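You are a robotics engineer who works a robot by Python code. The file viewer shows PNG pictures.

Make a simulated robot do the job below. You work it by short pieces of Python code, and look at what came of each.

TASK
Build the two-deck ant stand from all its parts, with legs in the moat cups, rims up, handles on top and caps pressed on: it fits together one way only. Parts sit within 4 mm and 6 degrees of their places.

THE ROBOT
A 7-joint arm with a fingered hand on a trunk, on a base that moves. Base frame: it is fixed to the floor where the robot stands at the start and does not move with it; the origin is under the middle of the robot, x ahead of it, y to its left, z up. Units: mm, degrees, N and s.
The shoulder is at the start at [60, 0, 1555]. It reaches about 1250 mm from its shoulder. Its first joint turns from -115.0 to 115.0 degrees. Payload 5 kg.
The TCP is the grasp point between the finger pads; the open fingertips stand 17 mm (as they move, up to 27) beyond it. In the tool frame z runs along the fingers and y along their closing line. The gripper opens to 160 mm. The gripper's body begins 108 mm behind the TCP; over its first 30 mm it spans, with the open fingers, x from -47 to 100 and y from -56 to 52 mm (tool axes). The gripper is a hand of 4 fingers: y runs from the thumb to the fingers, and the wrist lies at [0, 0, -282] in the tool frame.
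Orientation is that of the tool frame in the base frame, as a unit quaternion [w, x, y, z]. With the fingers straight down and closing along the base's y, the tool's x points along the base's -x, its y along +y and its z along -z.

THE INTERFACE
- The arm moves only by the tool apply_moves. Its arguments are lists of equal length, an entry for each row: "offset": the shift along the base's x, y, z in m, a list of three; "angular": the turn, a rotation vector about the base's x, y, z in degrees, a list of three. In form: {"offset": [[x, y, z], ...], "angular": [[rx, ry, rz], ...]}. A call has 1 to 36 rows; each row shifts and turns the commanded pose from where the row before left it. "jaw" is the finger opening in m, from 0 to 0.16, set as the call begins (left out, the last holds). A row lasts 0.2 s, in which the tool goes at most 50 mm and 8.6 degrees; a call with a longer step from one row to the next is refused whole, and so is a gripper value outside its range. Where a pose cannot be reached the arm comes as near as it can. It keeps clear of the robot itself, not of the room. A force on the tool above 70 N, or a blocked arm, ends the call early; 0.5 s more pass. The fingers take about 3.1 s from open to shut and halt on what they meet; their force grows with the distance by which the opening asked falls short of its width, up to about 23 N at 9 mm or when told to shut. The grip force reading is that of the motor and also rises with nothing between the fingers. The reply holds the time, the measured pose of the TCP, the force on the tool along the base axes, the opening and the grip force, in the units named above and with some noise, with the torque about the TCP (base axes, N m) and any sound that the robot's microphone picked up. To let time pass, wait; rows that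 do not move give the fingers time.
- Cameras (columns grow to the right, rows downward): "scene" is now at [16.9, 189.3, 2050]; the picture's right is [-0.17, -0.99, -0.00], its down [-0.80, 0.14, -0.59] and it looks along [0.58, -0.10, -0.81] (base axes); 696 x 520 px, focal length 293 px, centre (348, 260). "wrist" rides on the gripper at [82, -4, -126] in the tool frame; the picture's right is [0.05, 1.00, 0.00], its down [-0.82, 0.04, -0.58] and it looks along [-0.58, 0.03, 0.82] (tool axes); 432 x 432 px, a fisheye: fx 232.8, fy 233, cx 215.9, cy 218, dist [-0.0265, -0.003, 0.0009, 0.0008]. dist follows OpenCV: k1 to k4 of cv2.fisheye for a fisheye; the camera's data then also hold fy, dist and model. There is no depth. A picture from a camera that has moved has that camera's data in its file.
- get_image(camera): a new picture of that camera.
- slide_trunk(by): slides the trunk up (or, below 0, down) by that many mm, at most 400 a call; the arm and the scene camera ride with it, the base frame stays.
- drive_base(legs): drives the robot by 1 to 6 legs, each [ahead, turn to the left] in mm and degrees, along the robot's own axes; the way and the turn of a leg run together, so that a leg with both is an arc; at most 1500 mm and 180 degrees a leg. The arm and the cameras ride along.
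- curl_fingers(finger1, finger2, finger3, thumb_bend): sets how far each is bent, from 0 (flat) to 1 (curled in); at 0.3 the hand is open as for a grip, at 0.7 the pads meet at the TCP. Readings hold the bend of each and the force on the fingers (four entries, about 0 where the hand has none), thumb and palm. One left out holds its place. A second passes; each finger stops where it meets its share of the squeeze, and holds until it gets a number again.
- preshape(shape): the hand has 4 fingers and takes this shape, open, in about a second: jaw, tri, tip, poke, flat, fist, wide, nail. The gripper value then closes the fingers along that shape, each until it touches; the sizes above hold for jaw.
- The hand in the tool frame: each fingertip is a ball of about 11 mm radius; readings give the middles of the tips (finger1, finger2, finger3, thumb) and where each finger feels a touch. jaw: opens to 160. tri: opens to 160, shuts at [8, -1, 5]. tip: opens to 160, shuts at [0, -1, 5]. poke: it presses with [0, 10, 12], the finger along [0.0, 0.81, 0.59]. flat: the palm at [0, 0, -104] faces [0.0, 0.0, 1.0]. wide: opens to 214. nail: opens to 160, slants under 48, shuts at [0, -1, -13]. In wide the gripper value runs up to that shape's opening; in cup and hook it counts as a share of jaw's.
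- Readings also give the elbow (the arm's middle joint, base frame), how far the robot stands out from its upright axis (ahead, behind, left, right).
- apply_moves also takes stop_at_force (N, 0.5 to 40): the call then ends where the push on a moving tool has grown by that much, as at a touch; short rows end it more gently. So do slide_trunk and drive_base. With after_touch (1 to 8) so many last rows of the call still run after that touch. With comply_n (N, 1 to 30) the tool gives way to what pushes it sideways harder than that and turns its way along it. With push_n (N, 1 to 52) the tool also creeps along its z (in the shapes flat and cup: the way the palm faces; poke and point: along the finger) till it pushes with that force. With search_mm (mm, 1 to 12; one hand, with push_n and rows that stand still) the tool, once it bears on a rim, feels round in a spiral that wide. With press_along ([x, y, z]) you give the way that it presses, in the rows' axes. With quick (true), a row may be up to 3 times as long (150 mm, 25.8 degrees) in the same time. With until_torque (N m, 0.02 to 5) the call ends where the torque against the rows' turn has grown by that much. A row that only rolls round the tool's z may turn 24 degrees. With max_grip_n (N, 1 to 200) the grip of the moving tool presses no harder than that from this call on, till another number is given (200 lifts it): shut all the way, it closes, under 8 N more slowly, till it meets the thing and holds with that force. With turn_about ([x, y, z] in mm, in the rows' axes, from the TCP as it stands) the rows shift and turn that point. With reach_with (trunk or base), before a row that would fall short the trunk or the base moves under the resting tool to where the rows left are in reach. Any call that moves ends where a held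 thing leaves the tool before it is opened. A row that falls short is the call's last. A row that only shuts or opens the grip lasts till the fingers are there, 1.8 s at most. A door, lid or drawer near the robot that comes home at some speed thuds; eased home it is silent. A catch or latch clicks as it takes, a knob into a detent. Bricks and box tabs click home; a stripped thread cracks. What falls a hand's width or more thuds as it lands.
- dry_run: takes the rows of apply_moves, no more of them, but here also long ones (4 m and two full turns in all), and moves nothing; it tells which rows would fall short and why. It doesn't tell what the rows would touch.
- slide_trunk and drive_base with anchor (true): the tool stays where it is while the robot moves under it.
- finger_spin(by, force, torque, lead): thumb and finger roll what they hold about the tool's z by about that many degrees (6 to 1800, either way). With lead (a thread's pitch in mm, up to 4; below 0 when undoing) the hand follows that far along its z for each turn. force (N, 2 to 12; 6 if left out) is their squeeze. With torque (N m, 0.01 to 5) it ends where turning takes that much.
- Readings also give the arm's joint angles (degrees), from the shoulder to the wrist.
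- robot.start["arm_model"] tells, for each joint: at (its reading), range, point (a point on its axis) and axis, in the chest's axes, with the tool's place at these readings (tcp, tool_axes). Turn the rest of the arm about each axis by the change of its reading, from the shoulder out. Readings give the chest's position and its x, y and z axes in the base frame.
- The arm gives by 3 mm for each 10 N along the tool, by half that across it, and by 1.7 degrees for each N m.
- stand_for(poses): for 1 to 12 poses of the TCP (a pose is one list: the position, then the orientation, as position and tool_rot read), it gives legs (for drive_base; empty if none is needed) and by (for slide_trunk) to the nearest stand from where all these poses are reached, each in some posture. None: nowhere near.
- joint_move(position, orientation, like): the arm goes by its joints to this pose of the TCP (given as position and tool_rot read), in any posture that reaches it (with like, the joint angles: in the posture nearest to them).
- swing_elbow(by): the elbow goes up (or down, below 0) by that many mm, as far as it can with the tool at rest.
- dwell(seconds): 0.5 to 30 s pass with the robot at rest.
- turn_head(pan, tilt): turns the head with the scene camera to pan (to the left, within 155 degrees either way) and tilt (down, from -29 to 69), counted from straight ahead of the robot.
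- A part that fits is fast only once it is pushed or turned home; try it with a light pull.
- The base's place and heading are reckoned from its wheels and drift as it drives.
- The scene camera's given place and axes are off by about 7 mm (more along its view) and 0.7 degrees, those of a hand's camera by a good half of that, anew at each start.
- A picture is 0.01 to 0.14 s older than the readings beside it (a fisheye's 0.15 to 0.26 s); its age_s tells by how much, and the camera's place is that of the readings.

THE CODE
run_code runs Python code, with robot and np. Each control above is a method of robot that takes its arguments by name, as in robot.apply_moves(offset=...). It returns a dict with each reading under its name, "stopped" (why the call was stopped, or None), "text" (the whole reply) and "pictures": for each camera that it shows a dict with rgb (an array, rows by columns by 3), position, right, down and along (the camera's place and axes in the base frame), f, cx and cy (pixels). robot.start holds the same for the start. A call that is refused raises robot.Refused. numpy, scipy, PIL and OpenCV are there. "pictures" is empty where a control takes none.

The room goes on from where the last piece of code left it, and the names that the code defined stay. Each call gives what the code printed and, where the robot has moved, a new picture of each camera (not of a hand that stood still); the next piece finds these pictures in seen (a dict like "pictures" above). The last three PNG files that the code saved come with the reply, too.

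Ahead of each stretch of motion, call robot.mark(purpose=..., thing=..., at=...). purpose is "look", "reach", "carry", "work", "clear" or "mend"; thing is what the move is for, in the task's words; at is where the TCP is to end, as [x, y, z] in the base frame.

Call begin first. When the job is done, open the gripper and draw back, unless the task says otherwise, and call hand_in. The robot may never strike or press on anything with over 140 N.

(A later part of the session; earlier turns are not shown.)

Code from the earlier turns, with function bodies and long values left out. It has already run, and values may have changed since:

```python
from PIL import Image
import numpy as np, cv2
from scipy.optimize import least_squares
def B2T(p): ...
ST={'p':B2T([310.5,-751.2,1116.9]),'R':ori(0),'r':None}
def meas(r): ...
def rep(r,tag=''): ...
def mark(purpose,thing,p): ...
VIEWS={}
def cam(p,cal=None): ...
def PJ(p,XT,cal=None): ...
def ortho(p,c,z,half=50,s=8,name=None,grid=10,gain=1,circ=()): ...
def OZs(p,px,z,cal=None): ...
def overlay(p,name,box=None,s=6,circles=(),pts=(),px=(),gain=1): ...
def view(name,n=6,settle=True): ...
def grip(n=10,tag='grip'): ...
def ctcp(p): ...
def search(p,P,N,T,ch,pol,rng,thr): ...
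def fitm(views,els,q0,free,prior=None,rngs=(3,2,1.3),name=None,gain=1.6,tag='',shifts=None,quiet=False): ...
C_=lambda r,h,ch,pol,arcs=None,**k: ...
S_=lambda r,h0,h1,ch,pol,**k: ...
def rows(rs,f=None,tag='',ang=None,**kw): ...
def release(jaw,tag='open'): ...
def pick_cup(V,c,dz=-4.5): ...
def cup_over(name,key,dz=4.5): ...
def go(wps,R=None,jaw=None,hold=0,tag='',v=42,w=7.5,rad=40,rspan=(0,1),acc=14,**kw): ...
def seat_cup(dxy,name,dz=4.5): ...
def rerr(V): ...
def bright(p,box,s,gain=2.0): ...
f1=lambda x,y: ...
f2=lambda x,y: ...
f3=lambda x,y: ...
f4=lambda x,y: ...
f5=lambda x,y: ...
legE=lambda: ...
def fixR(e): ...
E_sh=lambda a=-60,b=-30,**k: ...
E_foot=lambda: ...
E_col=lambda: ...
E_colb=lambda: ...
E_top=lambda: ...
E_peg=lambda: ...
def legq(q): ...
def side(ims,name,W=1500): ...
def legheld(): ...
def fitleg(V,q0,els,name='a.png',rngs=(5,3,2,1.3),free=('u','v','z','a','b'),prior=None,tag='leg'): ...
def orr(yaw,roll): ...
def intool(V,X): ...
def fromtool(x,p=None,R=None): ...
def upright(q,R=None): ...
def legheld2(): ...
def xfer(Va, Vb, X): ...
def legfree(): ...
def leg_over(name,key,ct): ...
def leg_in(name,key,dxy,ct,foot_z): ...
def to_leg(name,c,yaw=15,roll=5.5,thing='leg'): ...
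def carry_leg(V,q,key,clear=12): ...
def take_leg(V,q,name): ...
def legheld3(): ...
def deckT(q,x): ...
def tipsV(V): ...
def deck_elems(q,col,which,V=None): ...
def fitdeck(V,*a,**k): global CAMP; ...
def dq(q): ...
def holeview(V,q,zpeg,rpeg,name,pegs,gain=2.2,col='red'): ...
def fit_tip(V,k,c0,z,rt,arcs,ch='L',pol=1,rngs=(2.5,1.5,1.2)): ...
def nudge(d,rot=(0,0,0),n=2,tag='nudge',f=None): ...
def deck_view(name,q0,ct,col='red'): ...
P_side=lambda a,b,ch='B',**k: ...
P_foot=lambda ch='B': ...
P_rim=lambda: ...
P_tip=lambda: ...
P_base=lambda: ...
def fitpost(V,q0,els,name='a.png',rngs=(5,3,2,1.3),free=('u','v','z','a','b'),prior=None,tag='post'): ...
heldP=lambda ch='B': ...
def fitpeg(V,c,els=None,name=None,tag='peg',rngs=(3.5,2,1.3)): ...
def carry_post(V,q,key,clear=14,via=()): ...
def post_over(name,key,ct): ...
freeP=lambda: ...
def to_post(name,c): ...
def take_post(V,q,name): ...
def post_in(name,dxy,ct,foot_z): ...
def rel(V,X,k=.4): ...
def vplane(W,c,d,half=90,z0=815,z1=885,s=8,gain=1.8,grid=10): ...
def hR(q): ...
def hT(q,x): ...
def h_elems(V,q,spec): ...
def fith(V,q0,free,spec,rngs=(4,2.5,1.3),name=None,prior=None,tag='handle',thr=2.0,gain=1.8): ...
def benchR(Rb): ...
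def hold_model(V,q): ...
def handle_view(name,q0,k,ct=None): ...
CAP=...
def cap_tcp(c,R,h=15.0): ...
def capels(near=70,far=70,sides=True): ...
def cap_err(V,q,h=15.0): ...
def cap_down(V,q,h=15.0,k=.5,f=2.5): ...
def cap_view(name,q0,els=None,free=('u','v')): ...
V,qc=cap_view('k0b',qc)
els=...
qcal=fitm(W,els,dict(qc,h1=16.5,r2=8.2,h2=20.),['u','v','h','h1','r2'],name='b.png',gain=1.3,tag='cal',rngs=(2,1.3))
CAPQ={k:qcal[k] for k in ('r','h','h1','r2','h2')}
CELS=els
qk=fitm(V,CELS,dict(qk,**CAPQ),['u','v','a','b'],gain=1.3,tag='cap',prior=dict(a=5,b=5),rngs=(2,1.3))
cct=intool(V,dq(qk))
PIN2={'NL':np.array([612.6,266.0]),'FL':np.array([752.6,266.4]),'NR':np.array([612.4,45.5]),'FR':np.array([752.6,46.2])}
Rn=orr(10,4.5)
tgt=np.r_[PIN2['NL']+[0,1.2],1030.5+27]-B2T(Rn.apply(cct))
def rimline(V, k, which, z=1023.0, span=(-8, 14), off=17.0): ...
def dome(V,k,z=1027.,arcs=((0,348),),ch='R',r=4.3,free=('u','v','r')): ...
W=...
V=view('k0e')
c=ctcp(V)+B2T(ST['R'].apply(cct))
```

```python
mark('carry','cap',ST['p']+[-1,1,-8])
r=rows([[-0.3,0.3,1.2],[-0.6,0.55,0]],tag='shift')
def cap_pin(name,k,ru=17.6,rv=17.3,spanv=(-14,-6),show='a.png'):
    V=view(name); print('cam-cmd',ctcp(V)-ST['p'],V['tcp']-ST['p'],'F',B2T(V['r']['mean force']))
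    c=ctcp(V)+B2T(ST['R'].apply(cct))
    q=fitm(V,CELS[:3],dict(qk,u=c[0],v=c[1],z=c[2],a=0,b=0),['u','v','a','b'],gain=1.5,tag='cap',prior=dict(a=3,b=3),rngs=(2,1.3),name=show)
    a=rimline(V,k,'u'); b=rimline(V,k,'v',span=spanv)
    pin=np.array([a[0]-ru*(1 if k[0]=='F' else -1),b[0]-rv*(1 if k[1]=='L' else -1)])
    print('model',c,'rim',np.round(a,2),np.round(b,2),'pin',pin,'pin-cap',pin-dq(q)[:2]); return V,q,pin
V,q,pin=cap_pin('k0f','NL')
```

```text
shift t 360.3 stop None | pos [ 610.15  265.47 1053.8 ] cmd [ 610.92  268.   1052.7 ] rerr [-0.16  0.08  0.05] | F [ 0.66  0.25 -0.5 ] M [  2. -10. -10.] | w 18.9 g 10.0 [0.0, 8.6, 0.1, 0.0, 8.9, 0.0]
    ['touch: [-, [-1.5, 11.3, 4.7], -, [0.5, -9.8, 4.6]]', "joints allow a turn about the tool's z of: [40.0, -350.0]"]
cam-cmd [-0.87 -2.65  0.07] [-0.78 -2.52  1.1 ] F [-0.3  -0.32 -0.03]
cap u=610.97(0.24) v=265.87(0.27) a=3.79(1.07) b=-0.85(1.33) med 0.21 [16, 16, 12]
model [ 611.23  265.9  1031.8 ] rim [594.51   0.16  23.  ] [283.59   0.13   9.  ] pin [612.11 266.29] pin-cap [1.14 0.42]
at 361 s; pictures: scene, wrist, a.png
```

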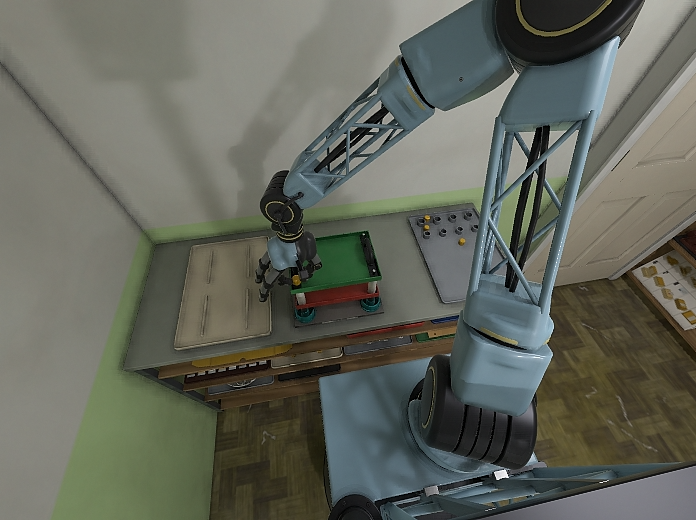

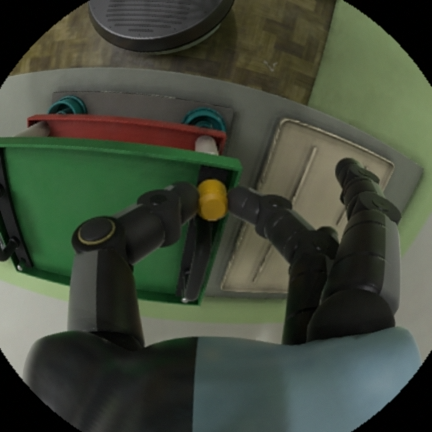

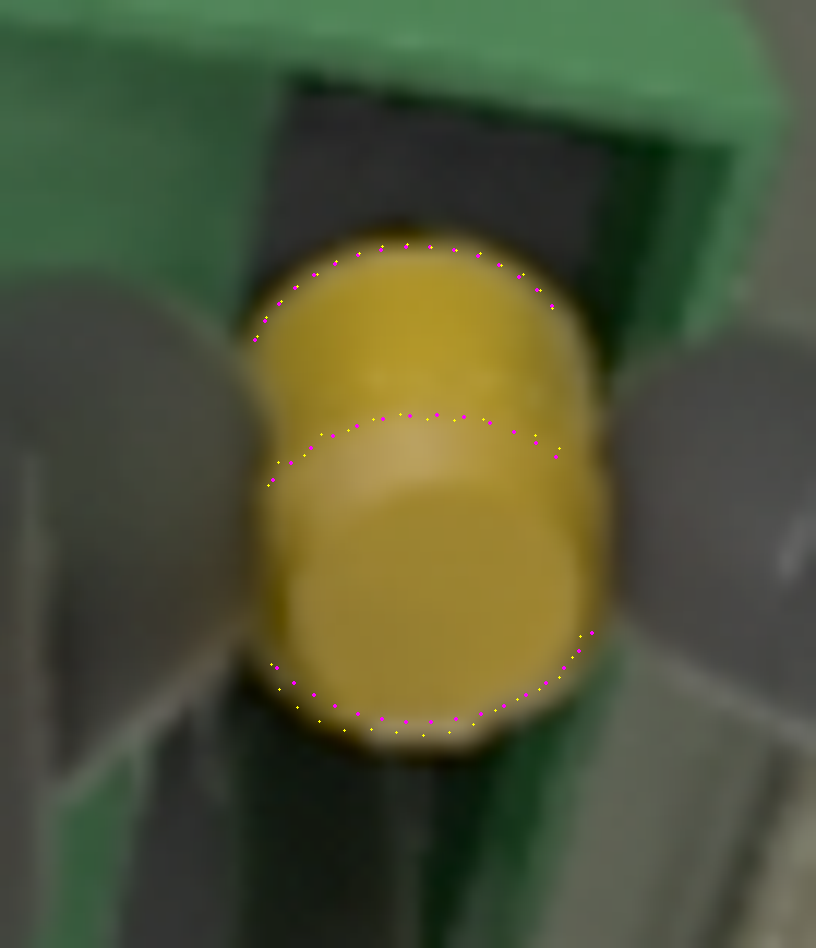

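```python
r=rows([[0.1,0.4,-0.6]]+[[0,0,-0.8]]*3+[[0,0,-1.3]]*5,f=3,tag='onto pin')
V,q,pin=cap_pin('k0g','NL')
```

```text
onto pin t 362.9 stop None | pos [ 611.17  266.84 1044.6 ] cmd [ 611.02  268.4  1043.2 ] rerr [-0.21  0.31 -0.05] | F [ 0.24 -1.07  0.7 ] M [-65.  16. -40.] | w 18.9 g 10.3 [0.0, 8.5, 0.0, 0.1, 9.2, 0.0]
    ['touch: [-, [-1.3, 11.5, 3.8], -, [0.2, -9.3, 4.0]]', "joints allow a turn about the tool's z of: [40.0, -350.0]"]
cam-cmd [-0.23 -1.74  0.09] [ 0.05 -1.58  1.5 ] F [ 0.12 -0.84  0.46]
cap u=611.58(0.25) v=266.76(0.35) a=3.11(0.87) b=1.11(1.32) med 0.21 [16, 14, 13]
model [ 611.97  267.21 1022.32] rim [594.74   0.12  23.  ] [283.47   0.43   7.  ] pin [612.34 266.17] pin-cap [ 0.76 -0.59]
at 363 s; pictures: scene, wrist, a.png
```

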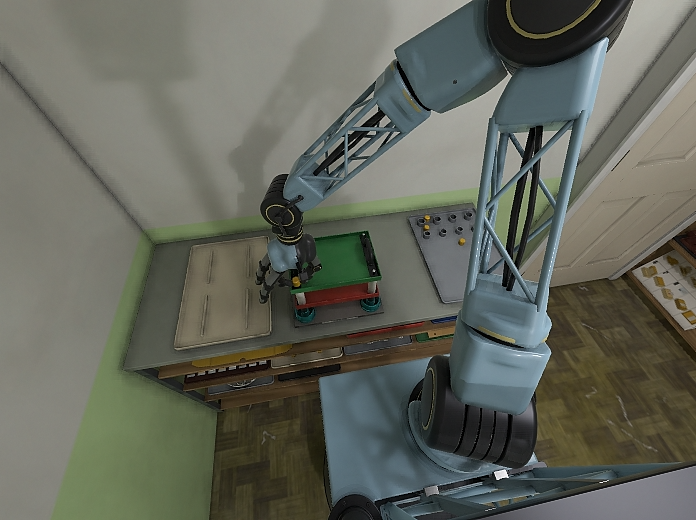

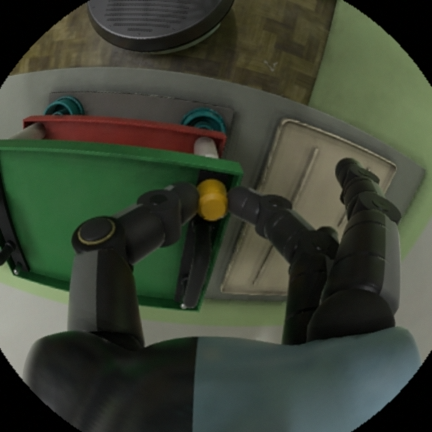

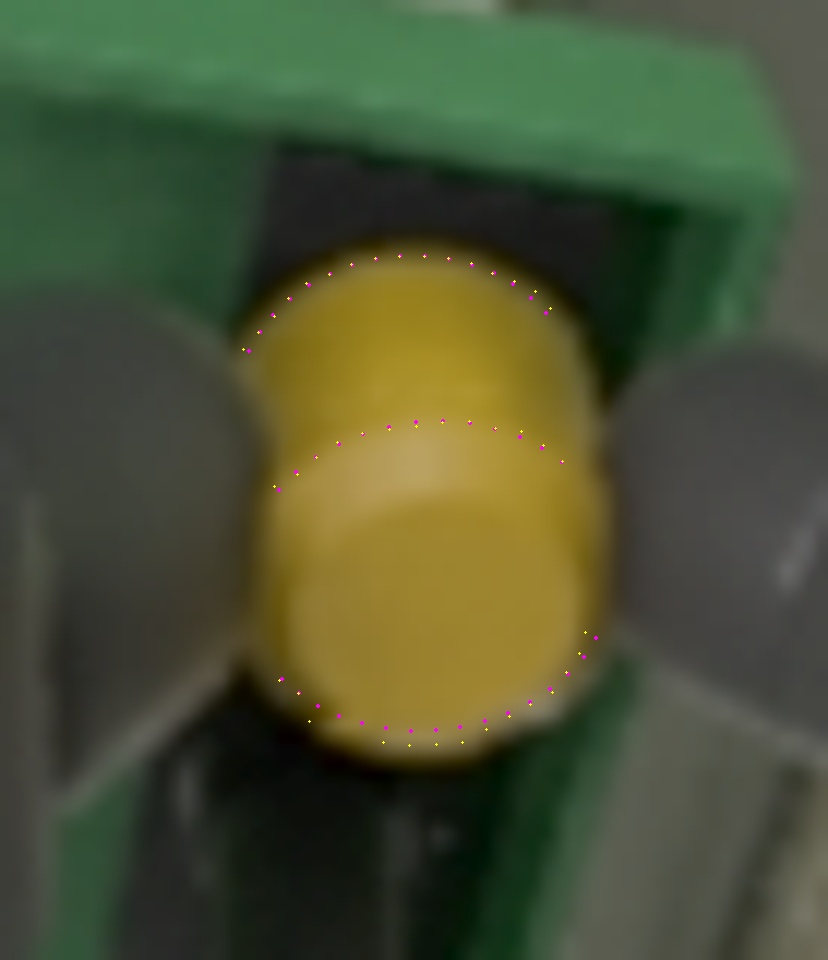

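```python
mark('clear','cap',ST['p']+[0,0,14])
release(30)
V=view('k0h'); print('cam-cmd',ctcp(V)-ST['p'],V['tcp']-ST['p'],'F',B2T(V['r']['mean force']))
a=rimline(V,'NL','u'); b=rimline(V,'NL','v',span=(-14,-6)); print(a,b)
q=fitm(V,CELS[:3]+[S_('r',2,16,'yel',-1,n=8)],dict(qk,u=a[0]+17.3,v=b[0]-17.0,z=1017,a=0,b=0),['z','v'],gain=1.5,tag='cap',rngs=(5,3,2,1.3),name='a.png')
q=fitm(V,CELS[:3]+[S_('r',2,16,'yel',-1,n=8)],q,['z','v','u'],gain=1.5,tag='cap',rngs=(2,1.3))
```

```text
open t 364.9 stop None | pos [ 611.22  267.05 1044.7 ] cmd [ 611.02  268.4  1043.2 ] rerr [-0.05  0.1  -0.06] | F [ 0.4  -0.42  0.7 ] M [-34.  13.  10.] | w 30.8 g 0.1 [0.0, 0.1, 0.0, 0.1, 0.0, 0.1]
    ['mean force: [-0.14, -0.26, 0.02]', "joints allow a turn about the tool's z of: [40.0, -350.0]"]
cam-cmd [-0.14 -1.58  0.11] [ 0.22 -1.44  1.5 ] F [0.18 0.13 0.  ]
(np.float64(594.4501296232274), np.float64(0.14080286499825745), 23) (np.float64(283.1898141780515), np.float64(0.08901631173316207), 9)
cap z=1015.11(0.30) v=266.16(0.19) med 0.29 [16, 16, 13, 12]
cap z=1019.42(1.43) v=265.66(0.22) u=609.55(0.71) med 0.21 [16, 16, 13, 16]
at 365 s; pictures: scene, wrist, a.png
```

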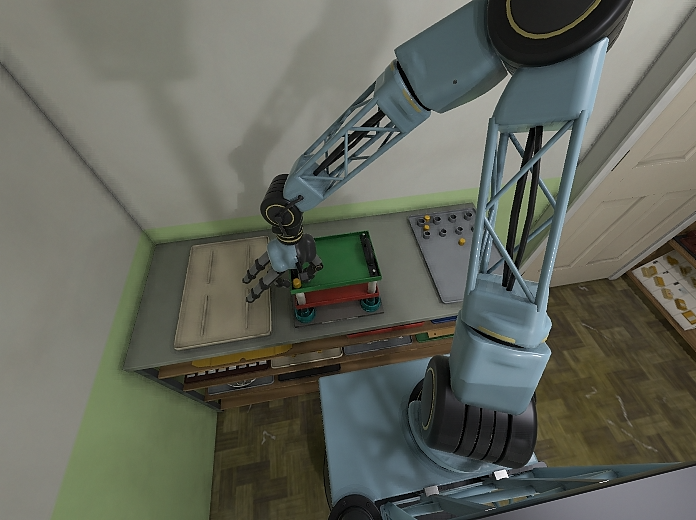

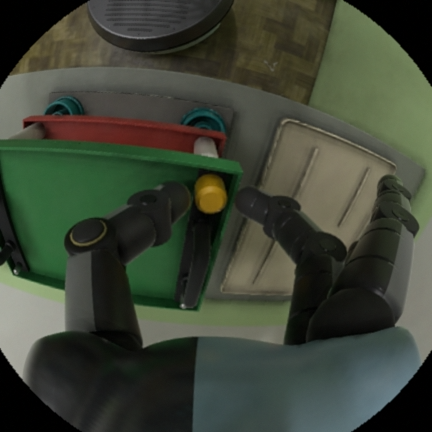

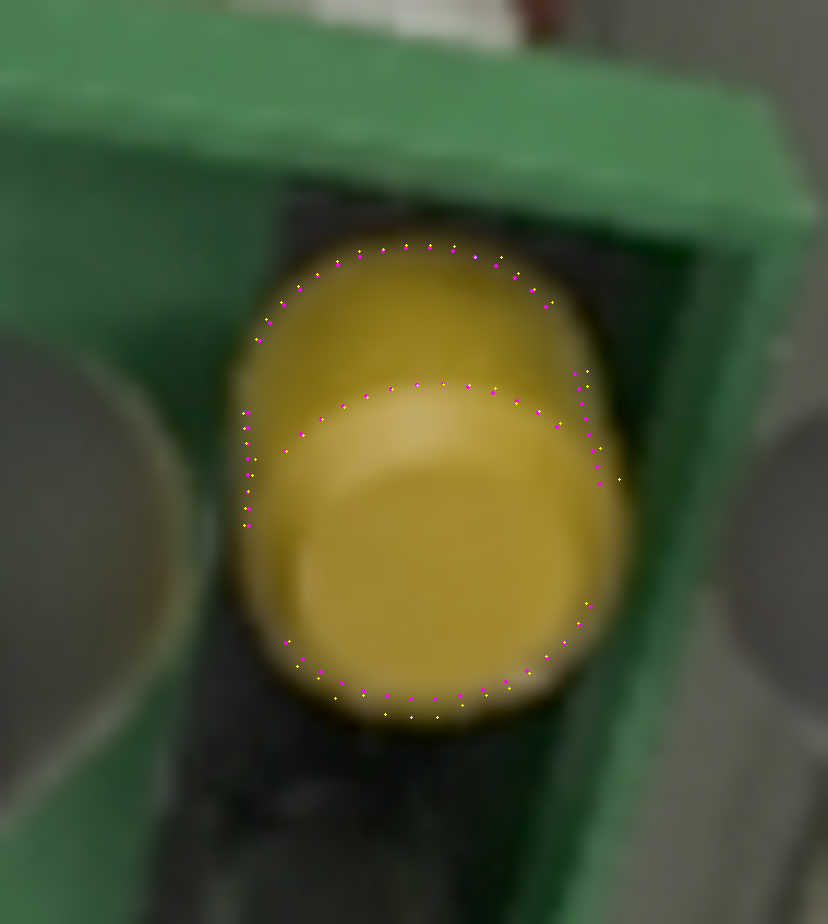

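```python
mark('work','cap',ST['p']+[0,0,8])
rows([[0,-0.2,5],[0,-0.2,8],[0,0,5]],tag='rise')
r=robot.apply_moves(offset=[[0,0,0]],angular=[[0,0,0]],jaw=0.0,max_grip_n=20); ST['r']=r; rep(r,'shut'); print(r['fingertips'])
r=rows([[0,0,-2]]*2+[[0,0,-1]]*10,f=4,tag='touch')
z_touch=meas(r)[0][2]
r=rows([[0,0,-1]]*14,f=20,tag='press')
V=view('k0i'); print('cam',ctcp(V),'read',V['tcp'],'F',B2T(V['r']['mean force']),V['r']['fingertips'],V['r']['text'][-300:])
overlay(V,'a.png',(130,130,300,270),7,gain=1.6)
```

```text
rise t 366.4 stop None | pos [ 611.78  265.95 1061.6 ] cmd [ 611.02  268.   1061.2 ] rerr [-0.16  0.08 -0.06] | F [ 0.21 -0.47  0.  ] M [-7. 29. 20.] | w 30.5 g 0.1 [0.0, 0.0, 0.0, 0.1, 0.1, 0.1]
    ["joints allow a turn about the tool's z of: [40.0, -350.0]"]
shut t 368.5 stop None | pos [ 611.69  265.93 1061.4 ] cmd [ 611.02  268.   1061.2 ] rerr [-0.16  0.08 -0.06] | F [ 0.3   0.48 -0.2 ] M [-17. -14.  20.] | w 0.0 g 19.9 [0.1, 0.0, 0.0, 0.0, 0.0, 0.1]
    ['mean force: [0.08, 0.02, 0.06]', "joints allow a turn about the tool's z of: [40.0, -350.0]"]
[[29.9, 119.4, -10.3], [0.4, 7.3, 6.5], [-30.2, 120.7, -11.3], [-0.8, -10.0, 4.4]]
touch t 370.0 stop stopped in row 5: the force on the tool changed by as much as was asked; the commanded pose now lies on the row's line, as far along as the tool got | pos [ 612.24  265.74 1057.9 ] cmd [ 611.02  268.   1057.9 ] rerr [-0.28  0.06 -0.18] | F [-0.26 -0.67  2.  ] M [ 55. -59.  20.] | w 0.0 g 20.1 [0.1, 0.0, 0.0, 0.0, 0.0, 0.0]
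    ["joints allow a turn about the tool's z of: [40.0, -350.0]", 'heard: snap', "stopped in row 5: the force on the tool changed by as much as was asked; the commanded pose now lies on the row's line, as far along as the tool got"]
press t 372.5 stop stopped in row 10: the force on the tool changed by as much as was asked; the commanded pose now lies on the row's line, as far along as the tool got | pos [ 610.98  268.12 1058.3 ] cmd [ 611.02  268.   1058.3 ] rerr [ 0.13 -0.21  0.04] | F [ 1.26 -0.12  4.2 ] M [39.  9. 10.] | w 0.0 g 5.1 [0.1, 0.0, 0.0, 0.0, 0.0, 0.1]
    ["joints allow a turn about the tool's z of: [40.0, -350.0]", "stopped in row 10: the force on the tool changed by as much as was asked; the commanded pose now lies on the row's line, as far along as the tool got"]
cam [ 610.65  266.37 1057.27] read [ 609.19  268.33 1057.2 ] F [ 0.81 -0.43  4.39] [[30.7, 115.5, -5.4], [0.2, 8.4, 6.6], [-30.0, 114.1, -7.0], [0.2, -10.5, 3.5]] -185.8, 1643.3]
trunk travel left (down, up): [-585.0, 405.0]
robot x, y, heading: [147.8, -29.9, -12.9]
stands out: [521.0, 310.0, 401.0, 350.0]
chest position: [146.2, -33.8, 1229.0]
chest axes: [[0.9752, -0.2213, 0.0001], [0.2213, 0.9752, 0.0], [-0.0001, 0.0001, 1.0]]
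head pan, tilt: [-9.9, 53.9]
at 373 s; pictures: scene, wrist, a.png
```

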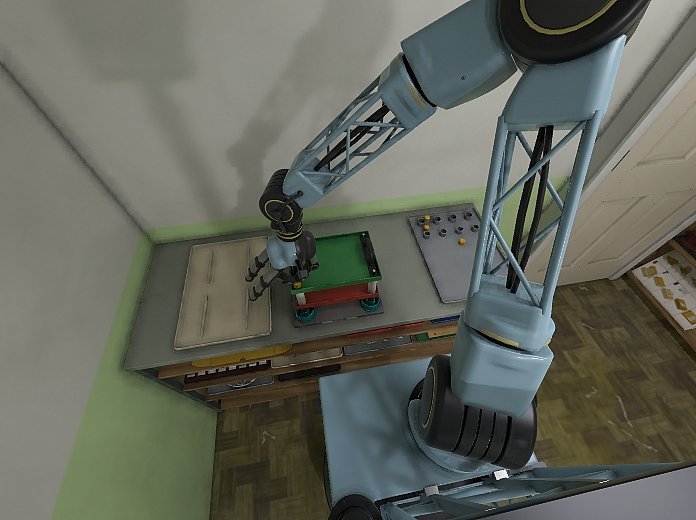

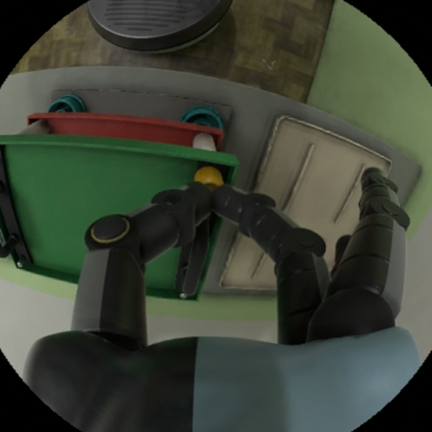

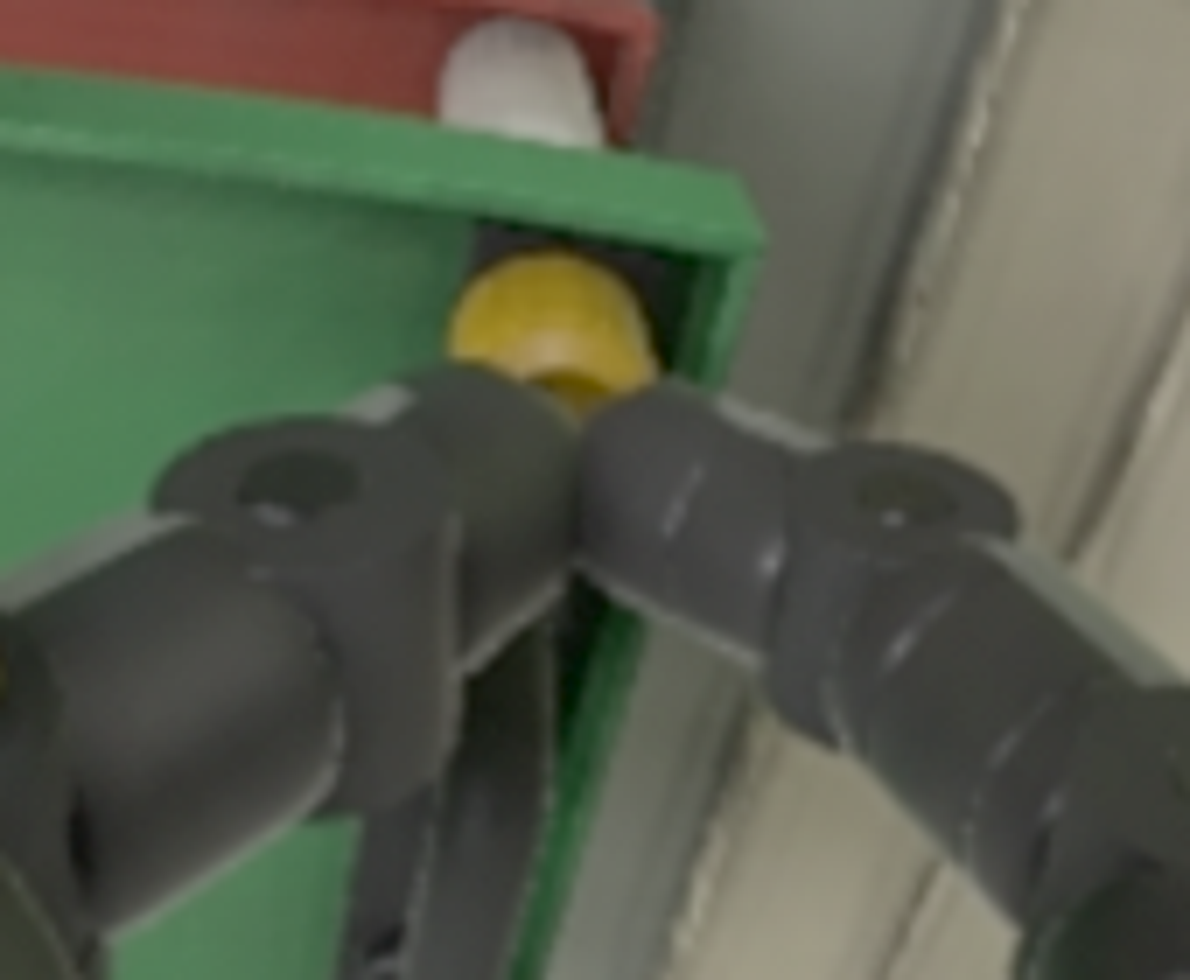

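```python
mark('clear','cap',ST['p']+[0,0,45])
rows([[0,0,4],[0,0,8]],tag='off')
go([ST['p']+[0,-2,33]],jaw=36,v=20,acc=10,tag='rise')
V=view('k0j'); print('cam-cmd',ctcp(V)-ST['p'],V['tcp']-ST['p'],'F',B2T(V['r']['mean force']))
def cap_seated(V,k,ru=17.3,rv=17.0,spanv=(-14,-6),name='a.png'):
    a=rimline(V,k,'u'); b=rimline(V,k,'v',span=spanv); print(np.round(a,2),np.round(b,2))
    pin=np.array([a[0]-ru*(1 if k[0]=='F' else -1),b[0]-rv*(1 if k[1]=='L' else -1)])
    q=fitm(V,CELS[:3]+[S_('r',2,16,'yel',-1,n=8)],dict(qk,u=pin[0],v=pin[1],z=1015,a=0,b=0),['z','v'],gain=1.5,tag='cap',rngs=(4,3,2,1.3),name=name); return q
q=cap_seated(V,'NL')
Image.fromarray(np.clip(255*(V['rgb']/255.)**(1/1.5),0,255).astype(np.uint8)).resize((1296,1296),Image.BICUBIC).save('b.png')
```

```text
off t 374.0 stop None | pos [ 610.4   266.15 1067.5 ] cmd [ 611.02  268.   1070.3 ] rerr [ 0.02 -0.23 -0.19] | F [-0.35 -0.28  0.5 ] M [  1. -51.   0.] | w 0.0 g 15.3 [0.1, 0.1, 0.0, 0.0, 0.0, 0.1]
    ["joints allow a turn about the tool's z of: [40.0, -350.0]"]
rise t 375.3 stop None | pos [ 610.32  264.69 1101.7 ] cmd [ 611.02  266.   1103.3 ] rerr [-0.   -0.12  0.04] | F [ 0.69  0.57 -0.1 ] M [-4. 20. 30.] | w 36.4 g 0.1 [0.0, 0.0, 0.0, 0.0, 0.1, 0.0]
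    ["joints allow a turn about the tool's z of: [40.0, -350.0]"]
cam-cmd [ 0.25 -0.79 -1.83] [-0.29 -1.31 -1.9 ] F [0.17 0.02 0.09]
[595.35   0.16  23.  ] [284.47   0.14   9.  ]
cap z=1016.05(0.47) v=267.17(0.22) med 0.31 [16, 16, 13, 14]
at 376 s; pictures: scene, wrist, a.png, b.png
```

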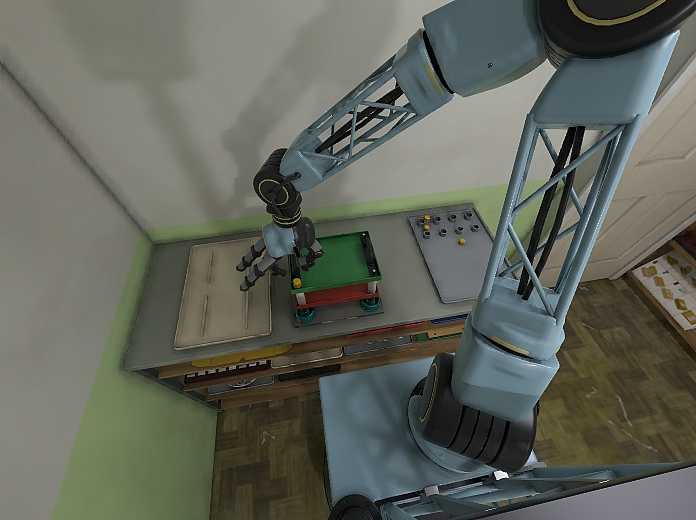

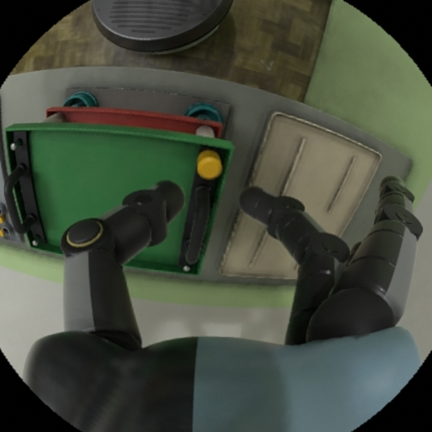

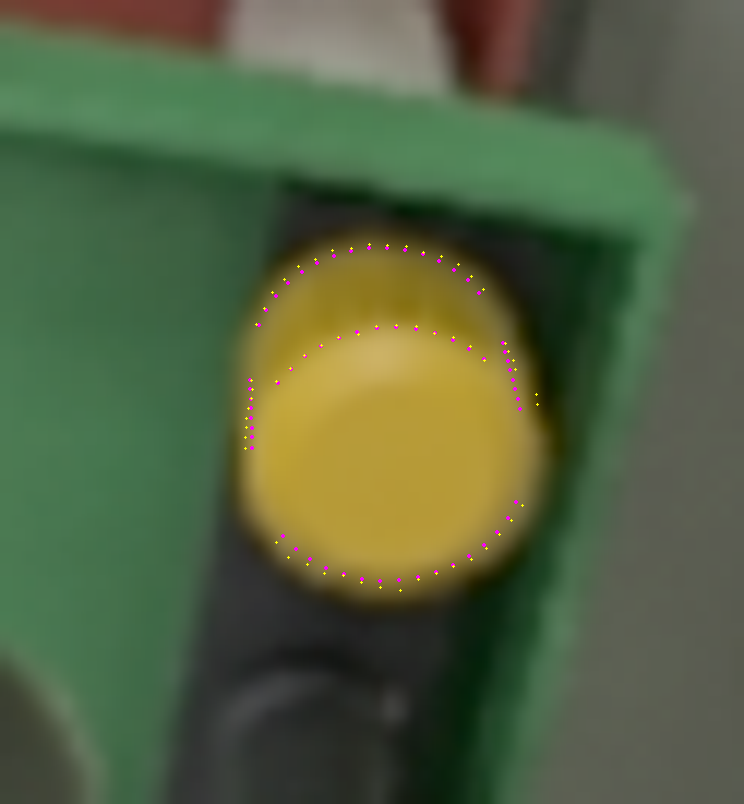

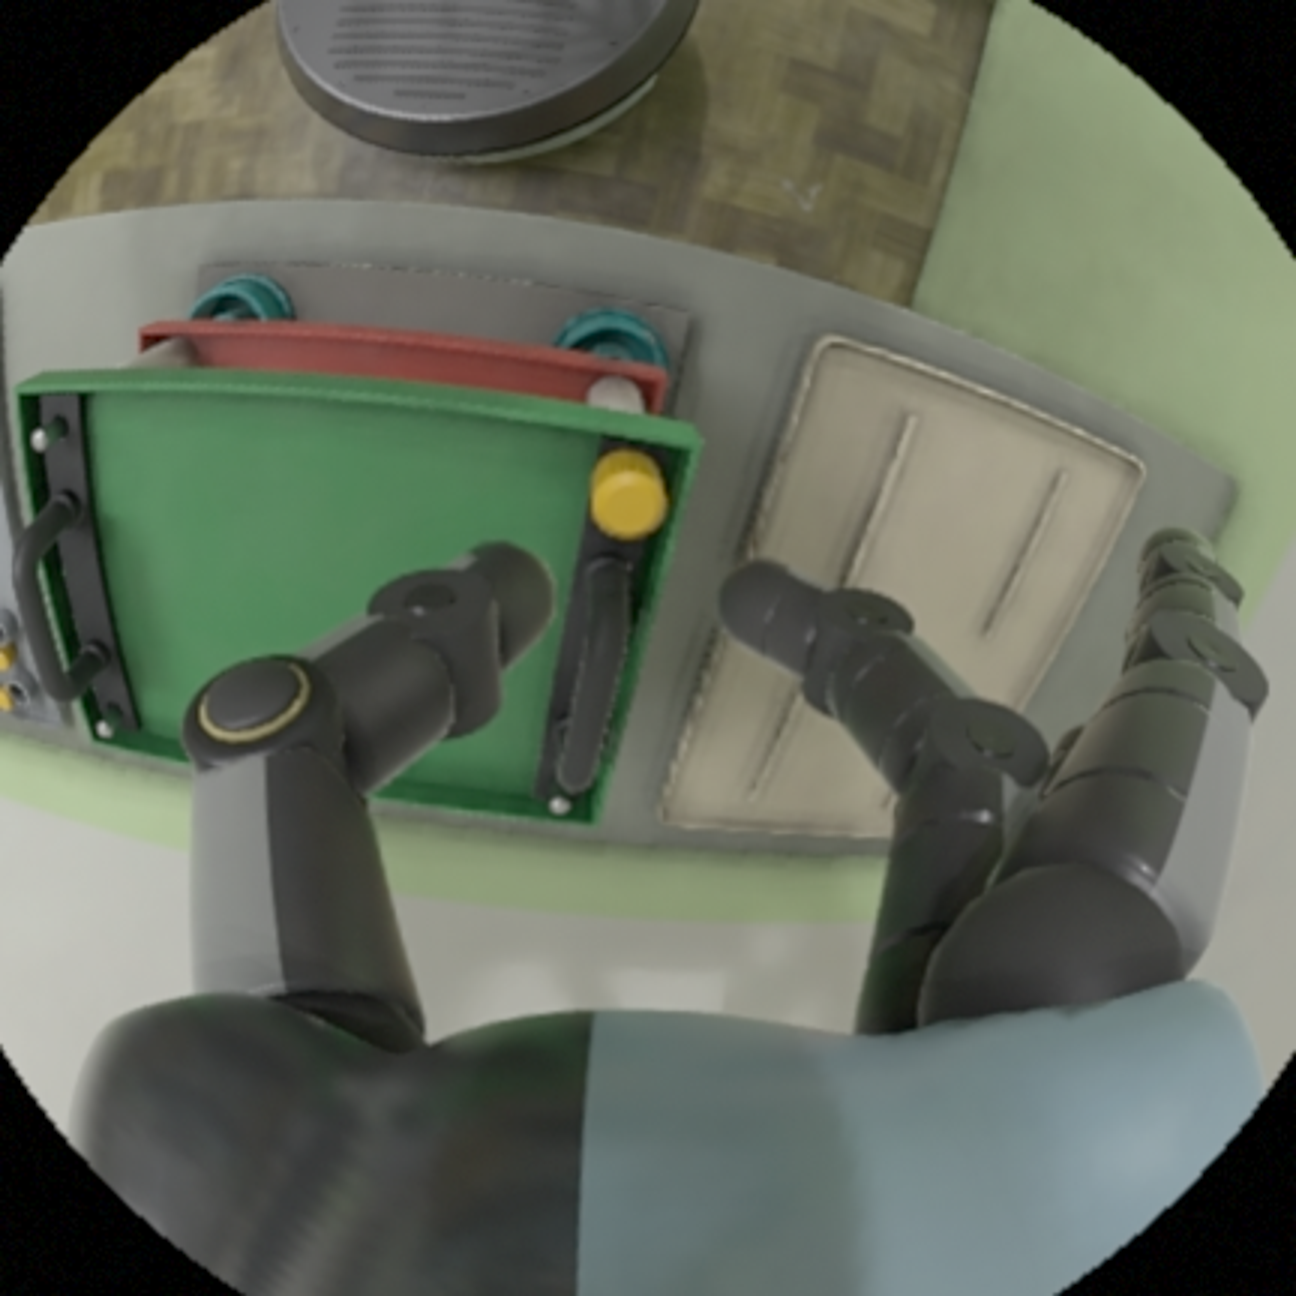

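```python
def cap_down(V,q,h=16.4,f=2.5,lagk=(.4,.3,.2)):
    e=cap_err(V,q,h); lag=(ctcp(V)+V['tcp'])/2-V['cmd'][0]; d=e+lag*lagk
    n=3; rs=[[d[0]/n,d[1]/n,(d[2]+12)/n]]*n+[[0,0,-4]]*2+[[0,0,-2]]*2
    return rows(rs,f=f,tag='down')
def to_cap(i,yaw,via,name,jaw=36,rspan=(0,0.8)):
    Rn=orr(yaw,4.5); g=cap_tcp(CAP[i],Rn,16.4)+[0.8,1.2,1.0]; hov=g+[0,0,40]
    mark('reach','cap',g)
    go(via+[hov+[0,0,55],hov],Rn,jaw=jaw,rad=50,v=42,rspan=rspan,tag='to cap')
    V=view(name); print('cam-cmd',ctcp(V)-ST['p'],V['tcp']-ST['p'],rerr(V))
    q=fitm(V,CELS[:3]+[S_('r',2,16,'yel',-1,n=8)],dict(CAPQ,u=CAP[i][0],v=CAP[i][1],z=CAP[i][2]),['u','v'],name='a.png',gain=1.3,tag='cap',rngs=(4,3,2,1.3))
    print('err',cap_err(V,q,16.4)); return V,q
V,qc=to_cap(1,15,[[740,-150,1105]],'k1a')
ortho(V,(925,-280),843,(75,70),7,'b.png',gain=1.5,circ=[(941.5,-245.5,16),(941,-314,16),(956.5,-275.3,10.5),(903.7,-255.2,10.5),(871,-245,14.5),(871,-314,14.5)])
```

```text
to cap t 380.5 stop None | pos [ 814.78 -370.7   883.1 ] cmd [ 813.44 -368.85  886.19] rerr [ 0.11 -0.07  0.2 ] | F [ 0.4  -0.42  0.4 ] M [  7. -29.  10.] | w 36.4 g 0.0 [0.0, 0.0, 0.0, 0.0, 0.1, 0.0]
    ["joints allow a turn about the tool's z of: [110.0, -260.0]"]
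cam-cmd [ 2.26 -2.19 -4.41] [ 0.25 -1.18 -3.79] [ 0.08 -0.15  0.12]
cap u=813.64(0.12) v=-370.85(0.13) med 0.16 [16, 16, 13, 16]
err [ -2.33   1.15 -36.59]
at 381 s; pictures: scene, wrist, a.png, b.png
```

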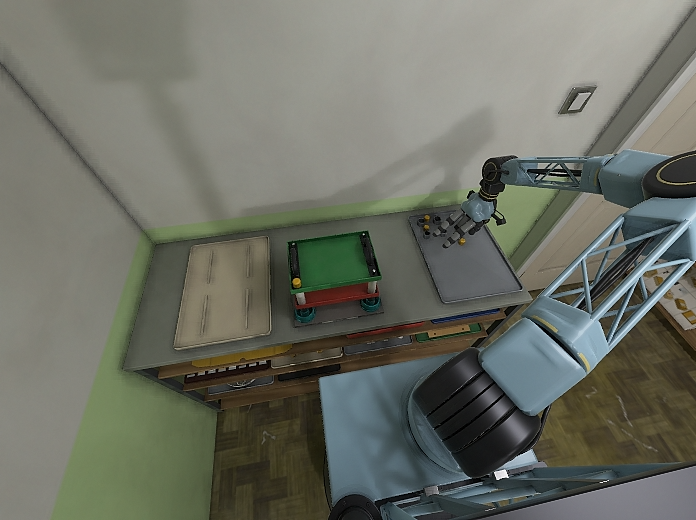

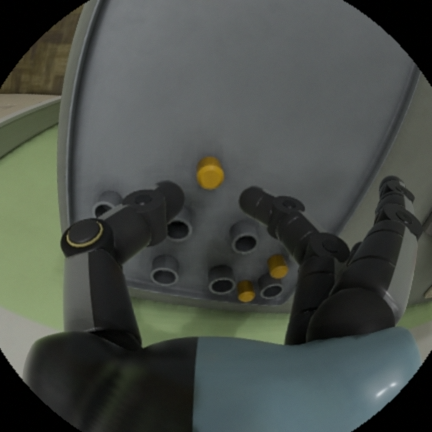

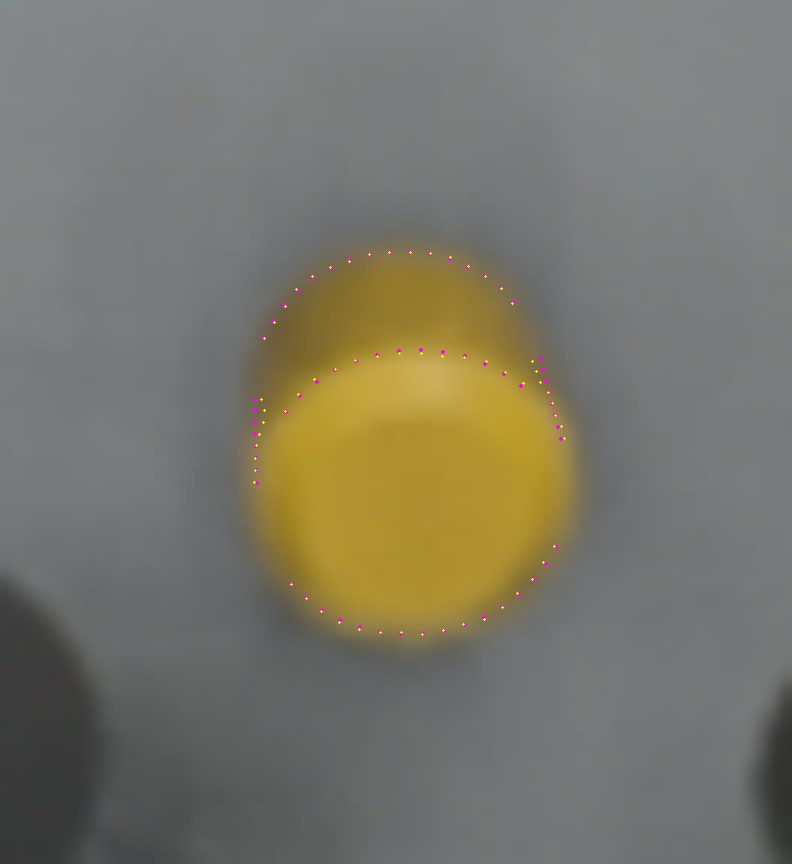

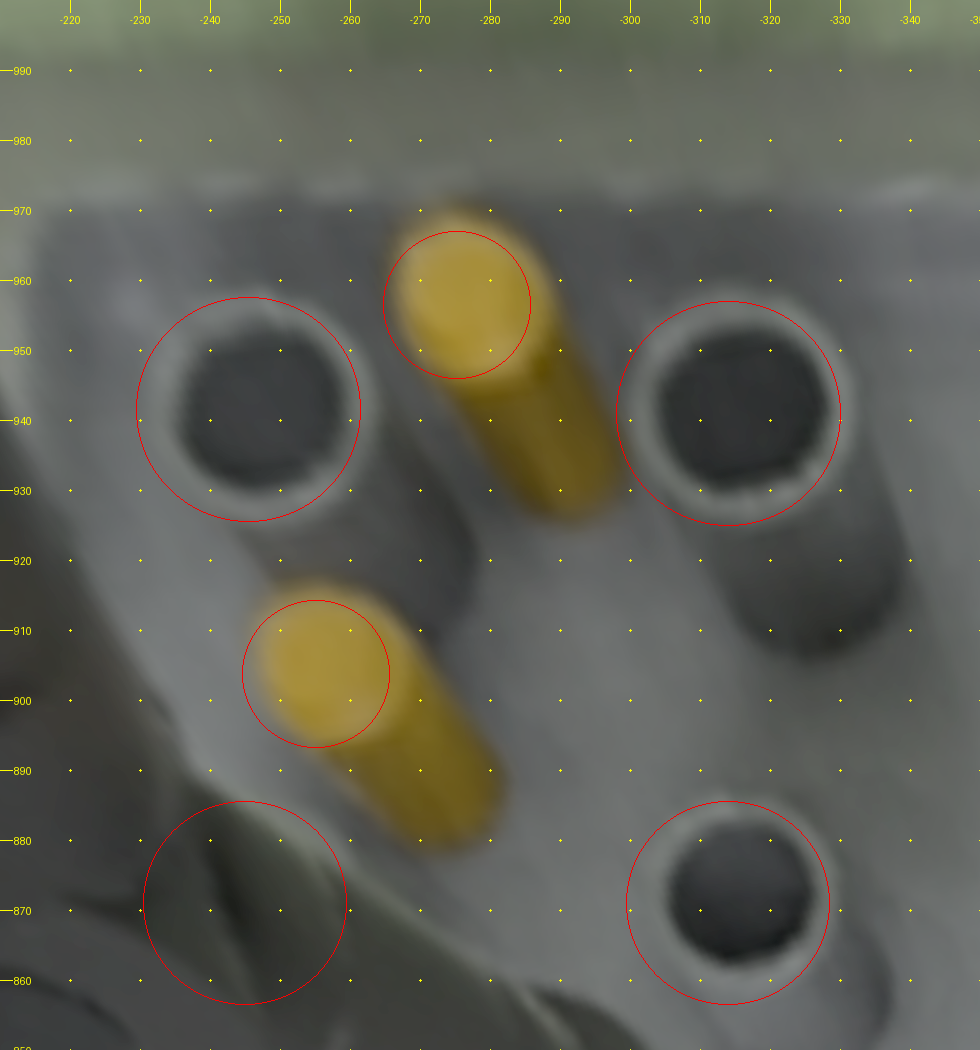

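```python
ST['p'][2]-=1.7; V['cmd'][0][2]-=1.7
r=cap_down(V,qc)
V,qc=cap_view('k1b',qc,CELS[:3])
e=cap_err(V,qc,16.4); ex=e@B2T(ST['R'].apply([1,0,0])); print('err',e,'along x',ex)
if abs(ex)<1.5 and abs(e[2])<1.6:
    grip(10)
    V=view('k1c'); qk=fitm(V,CELS,dict(qc),['u','v','a','b'],name='a.png',gain=1.3,tag='cap',prior=dict(a=5,b=5),rngs=(2,1.3)); cct=intool(V,dq(qk)); print('in tool',cct,ctcp(V))
```

```text
down t 383.3 stop None | pos [ 809.9  -369.55  846.2 ] cmd [ 811.62 -368.21  847.42] rerr [ 0.11 -0.07  0.2 ] | F [ 0.   0.  -0.7] M [ 41.  -1. -10.] | w 36.4 g 0.1 [0.1, 0.0, 0.0, 0.0, 0.0, 0.1]
    ["joints allow a turn about the tool's z of: [110.0, -260.0]"]
cam-cmd [-0.67 -1.28 -1.98] [-1.58 -1.52 -1.62] [ 0.18 -0.07  0.07] [-0.05, 0.09, 0.1]
cap u=811.47(0.13) v=-368.65(0.15) med 0.17 [16, 16, 13]
in tool [-0.72 -1.05 21.93] err [ 0.27  1.79 -1.65]
err [ 0.27  1.79 -0.25] along x -0.7239086451949656
grip t 385.1 stop None | pos [ 810.04 -369.72  845.8 ] cmd [ 811.62 -368.21  847.42] rerr [ 0.11 -0.07  0.2 ] | F [ 1.03  0.44 -0.5 ] M [49. 11. 20.] | w 18.5 g 9.9 [0.0, 6.1, 0.0, 0.0, 6.1, 0.0]
    ['mean force: [0.15, 0.02, 0.15]', 'touch: [-, [-0.5, 9.3, 4.6], -, [0.3, -11.5, 4.8]]', "joints allow a turn about the tool's z of: [110.0, -260.0]"]
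    tips [[29.8, 122.2, -12.9], [0.4, 18.1, 5.7], [-29.9, 121.9, -12.0], [-0.2, -21.3, 3.7]]
cap u=812.03(0.26) v=-369.40(0.30) a=1.01(0.80) b=-1.18(1.03) med 0.18 [16, 16, 13, 10]
in tool [-1.07 -1.81 21.87] [ 810.97 -369.59  845.44]
at 386 s; pictures: scene, wrist, a.png
```

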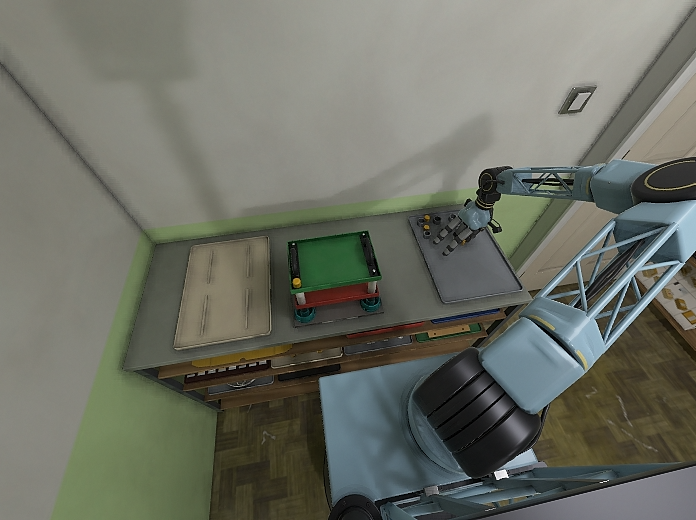

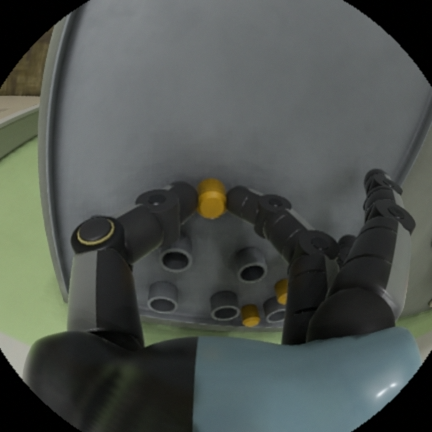

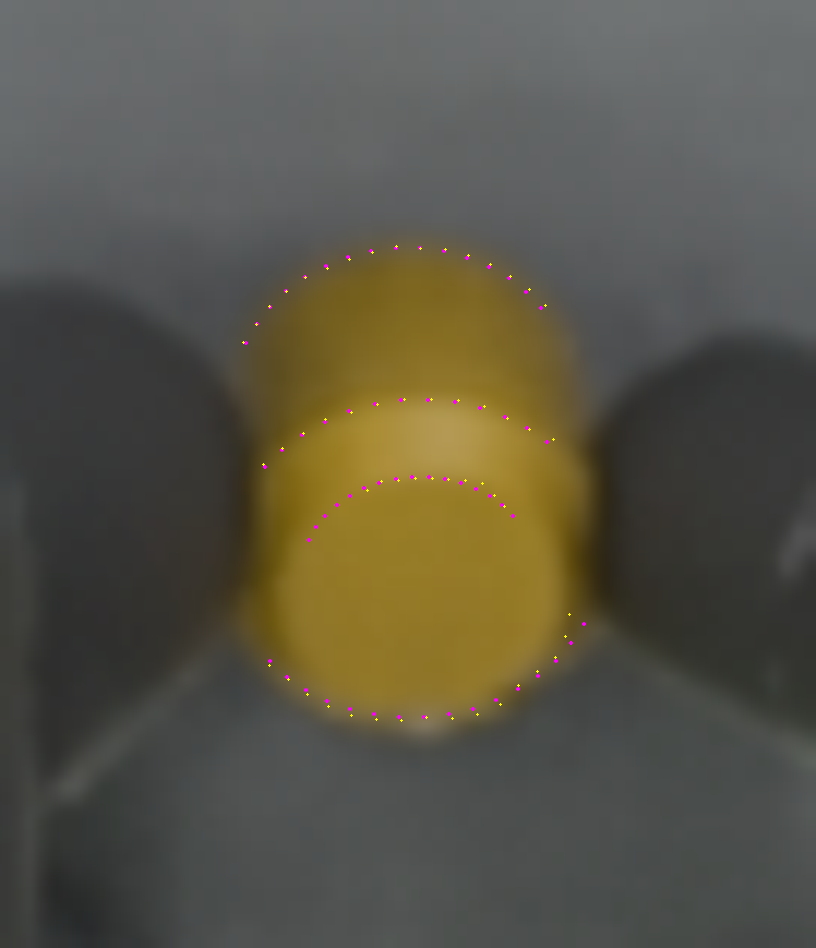

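```python
def carry_cap(k,yaw,via,name,rspan=(0.2,0.85),bias=(0.3,1.5,0)):
    Rn=orr(yaw,4.5)
    tgt=np.r_[PIN2[k],1030.5+31]-B2T(Rn.apply(cct))+bias
    mark('carry','cap',tgt-[0,0,39])
    go(via+[tgt+[0,0,45],tgt],Rn,rad=45,v=42,acc=12,rspan=rspan,tag='carry')
    V=view(name); print('cam-cmd',ctcp(V)-ST['p'],V['tcp']-ST['p'],rerr(V),'F',B2T(V['r']['mean force']))
    c=ctcp(V)+B2T(ST['R'].apply(cct))
    q=fitm(V,CELS[:3],dict(qk,u=c[0],v=c[1],z=c[2],a=0,b=0),['u','v','a','b'],tag='cap',prior=dict(a=3,b=3),rngs=(2,1.3)); print('model',c)
    overlay(V,'a.png',circles=[((*PIN2[k],1030.5),3.9),((*PIN2[k],1014.5),5),(c,10.4),(c+[0,0,18.7],10.4)],gain=1.8)
    ortho(V,PIN2[k]+[0,-60 if k[1]=='L' else 60],1023,(70,100),7,'b.png',gain=1.6)
    return V,q,c
V,q,c=carry_cap('FL',0,[ST['p']+[0,0,70],[785,-130,1128]],'k1d')
print(dome(V,'FL',z=1030.4,arcs=((40,320),)))
```

```text
carry t 390.9 stop None | pos [ 751.03  266.92 1081.8 ] cmd [ 751.83  267.99 1083.44] rerr [-0.01  0.04  0.05] | F [-0.38 -0.6   0.3 ] M [-51.  -1. -40.] | w 18.1 g 9.7 [0.0, 8.4, 0.1, 0.1, 8.4, 0.0]
    ['touch: [-, [0.3, 10.3, 4.5], -, [-1.5, -10.6, 5.1]]', "joints allow a turn about the tool's z of: [40.0, -340.0]"]
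cam-cmd [ 0.57 -1.68 -3.08] [-1.04 -0.91 -2.14] [ 0.02 -0.01 -0.06] F [0.15 0.12 0.1 ]
cap u=753.49(0.32) v=266.32(0.40) a=1.57(0.95) b=-1.58(1.31) med 0.25 [16, 15, 13]
model [ 753.47  266.22 1058.42]
(array([753.19, 266.14,   3.93]), 29)
at 391 s; pictures: scene, wrist, a.png, b.png
```

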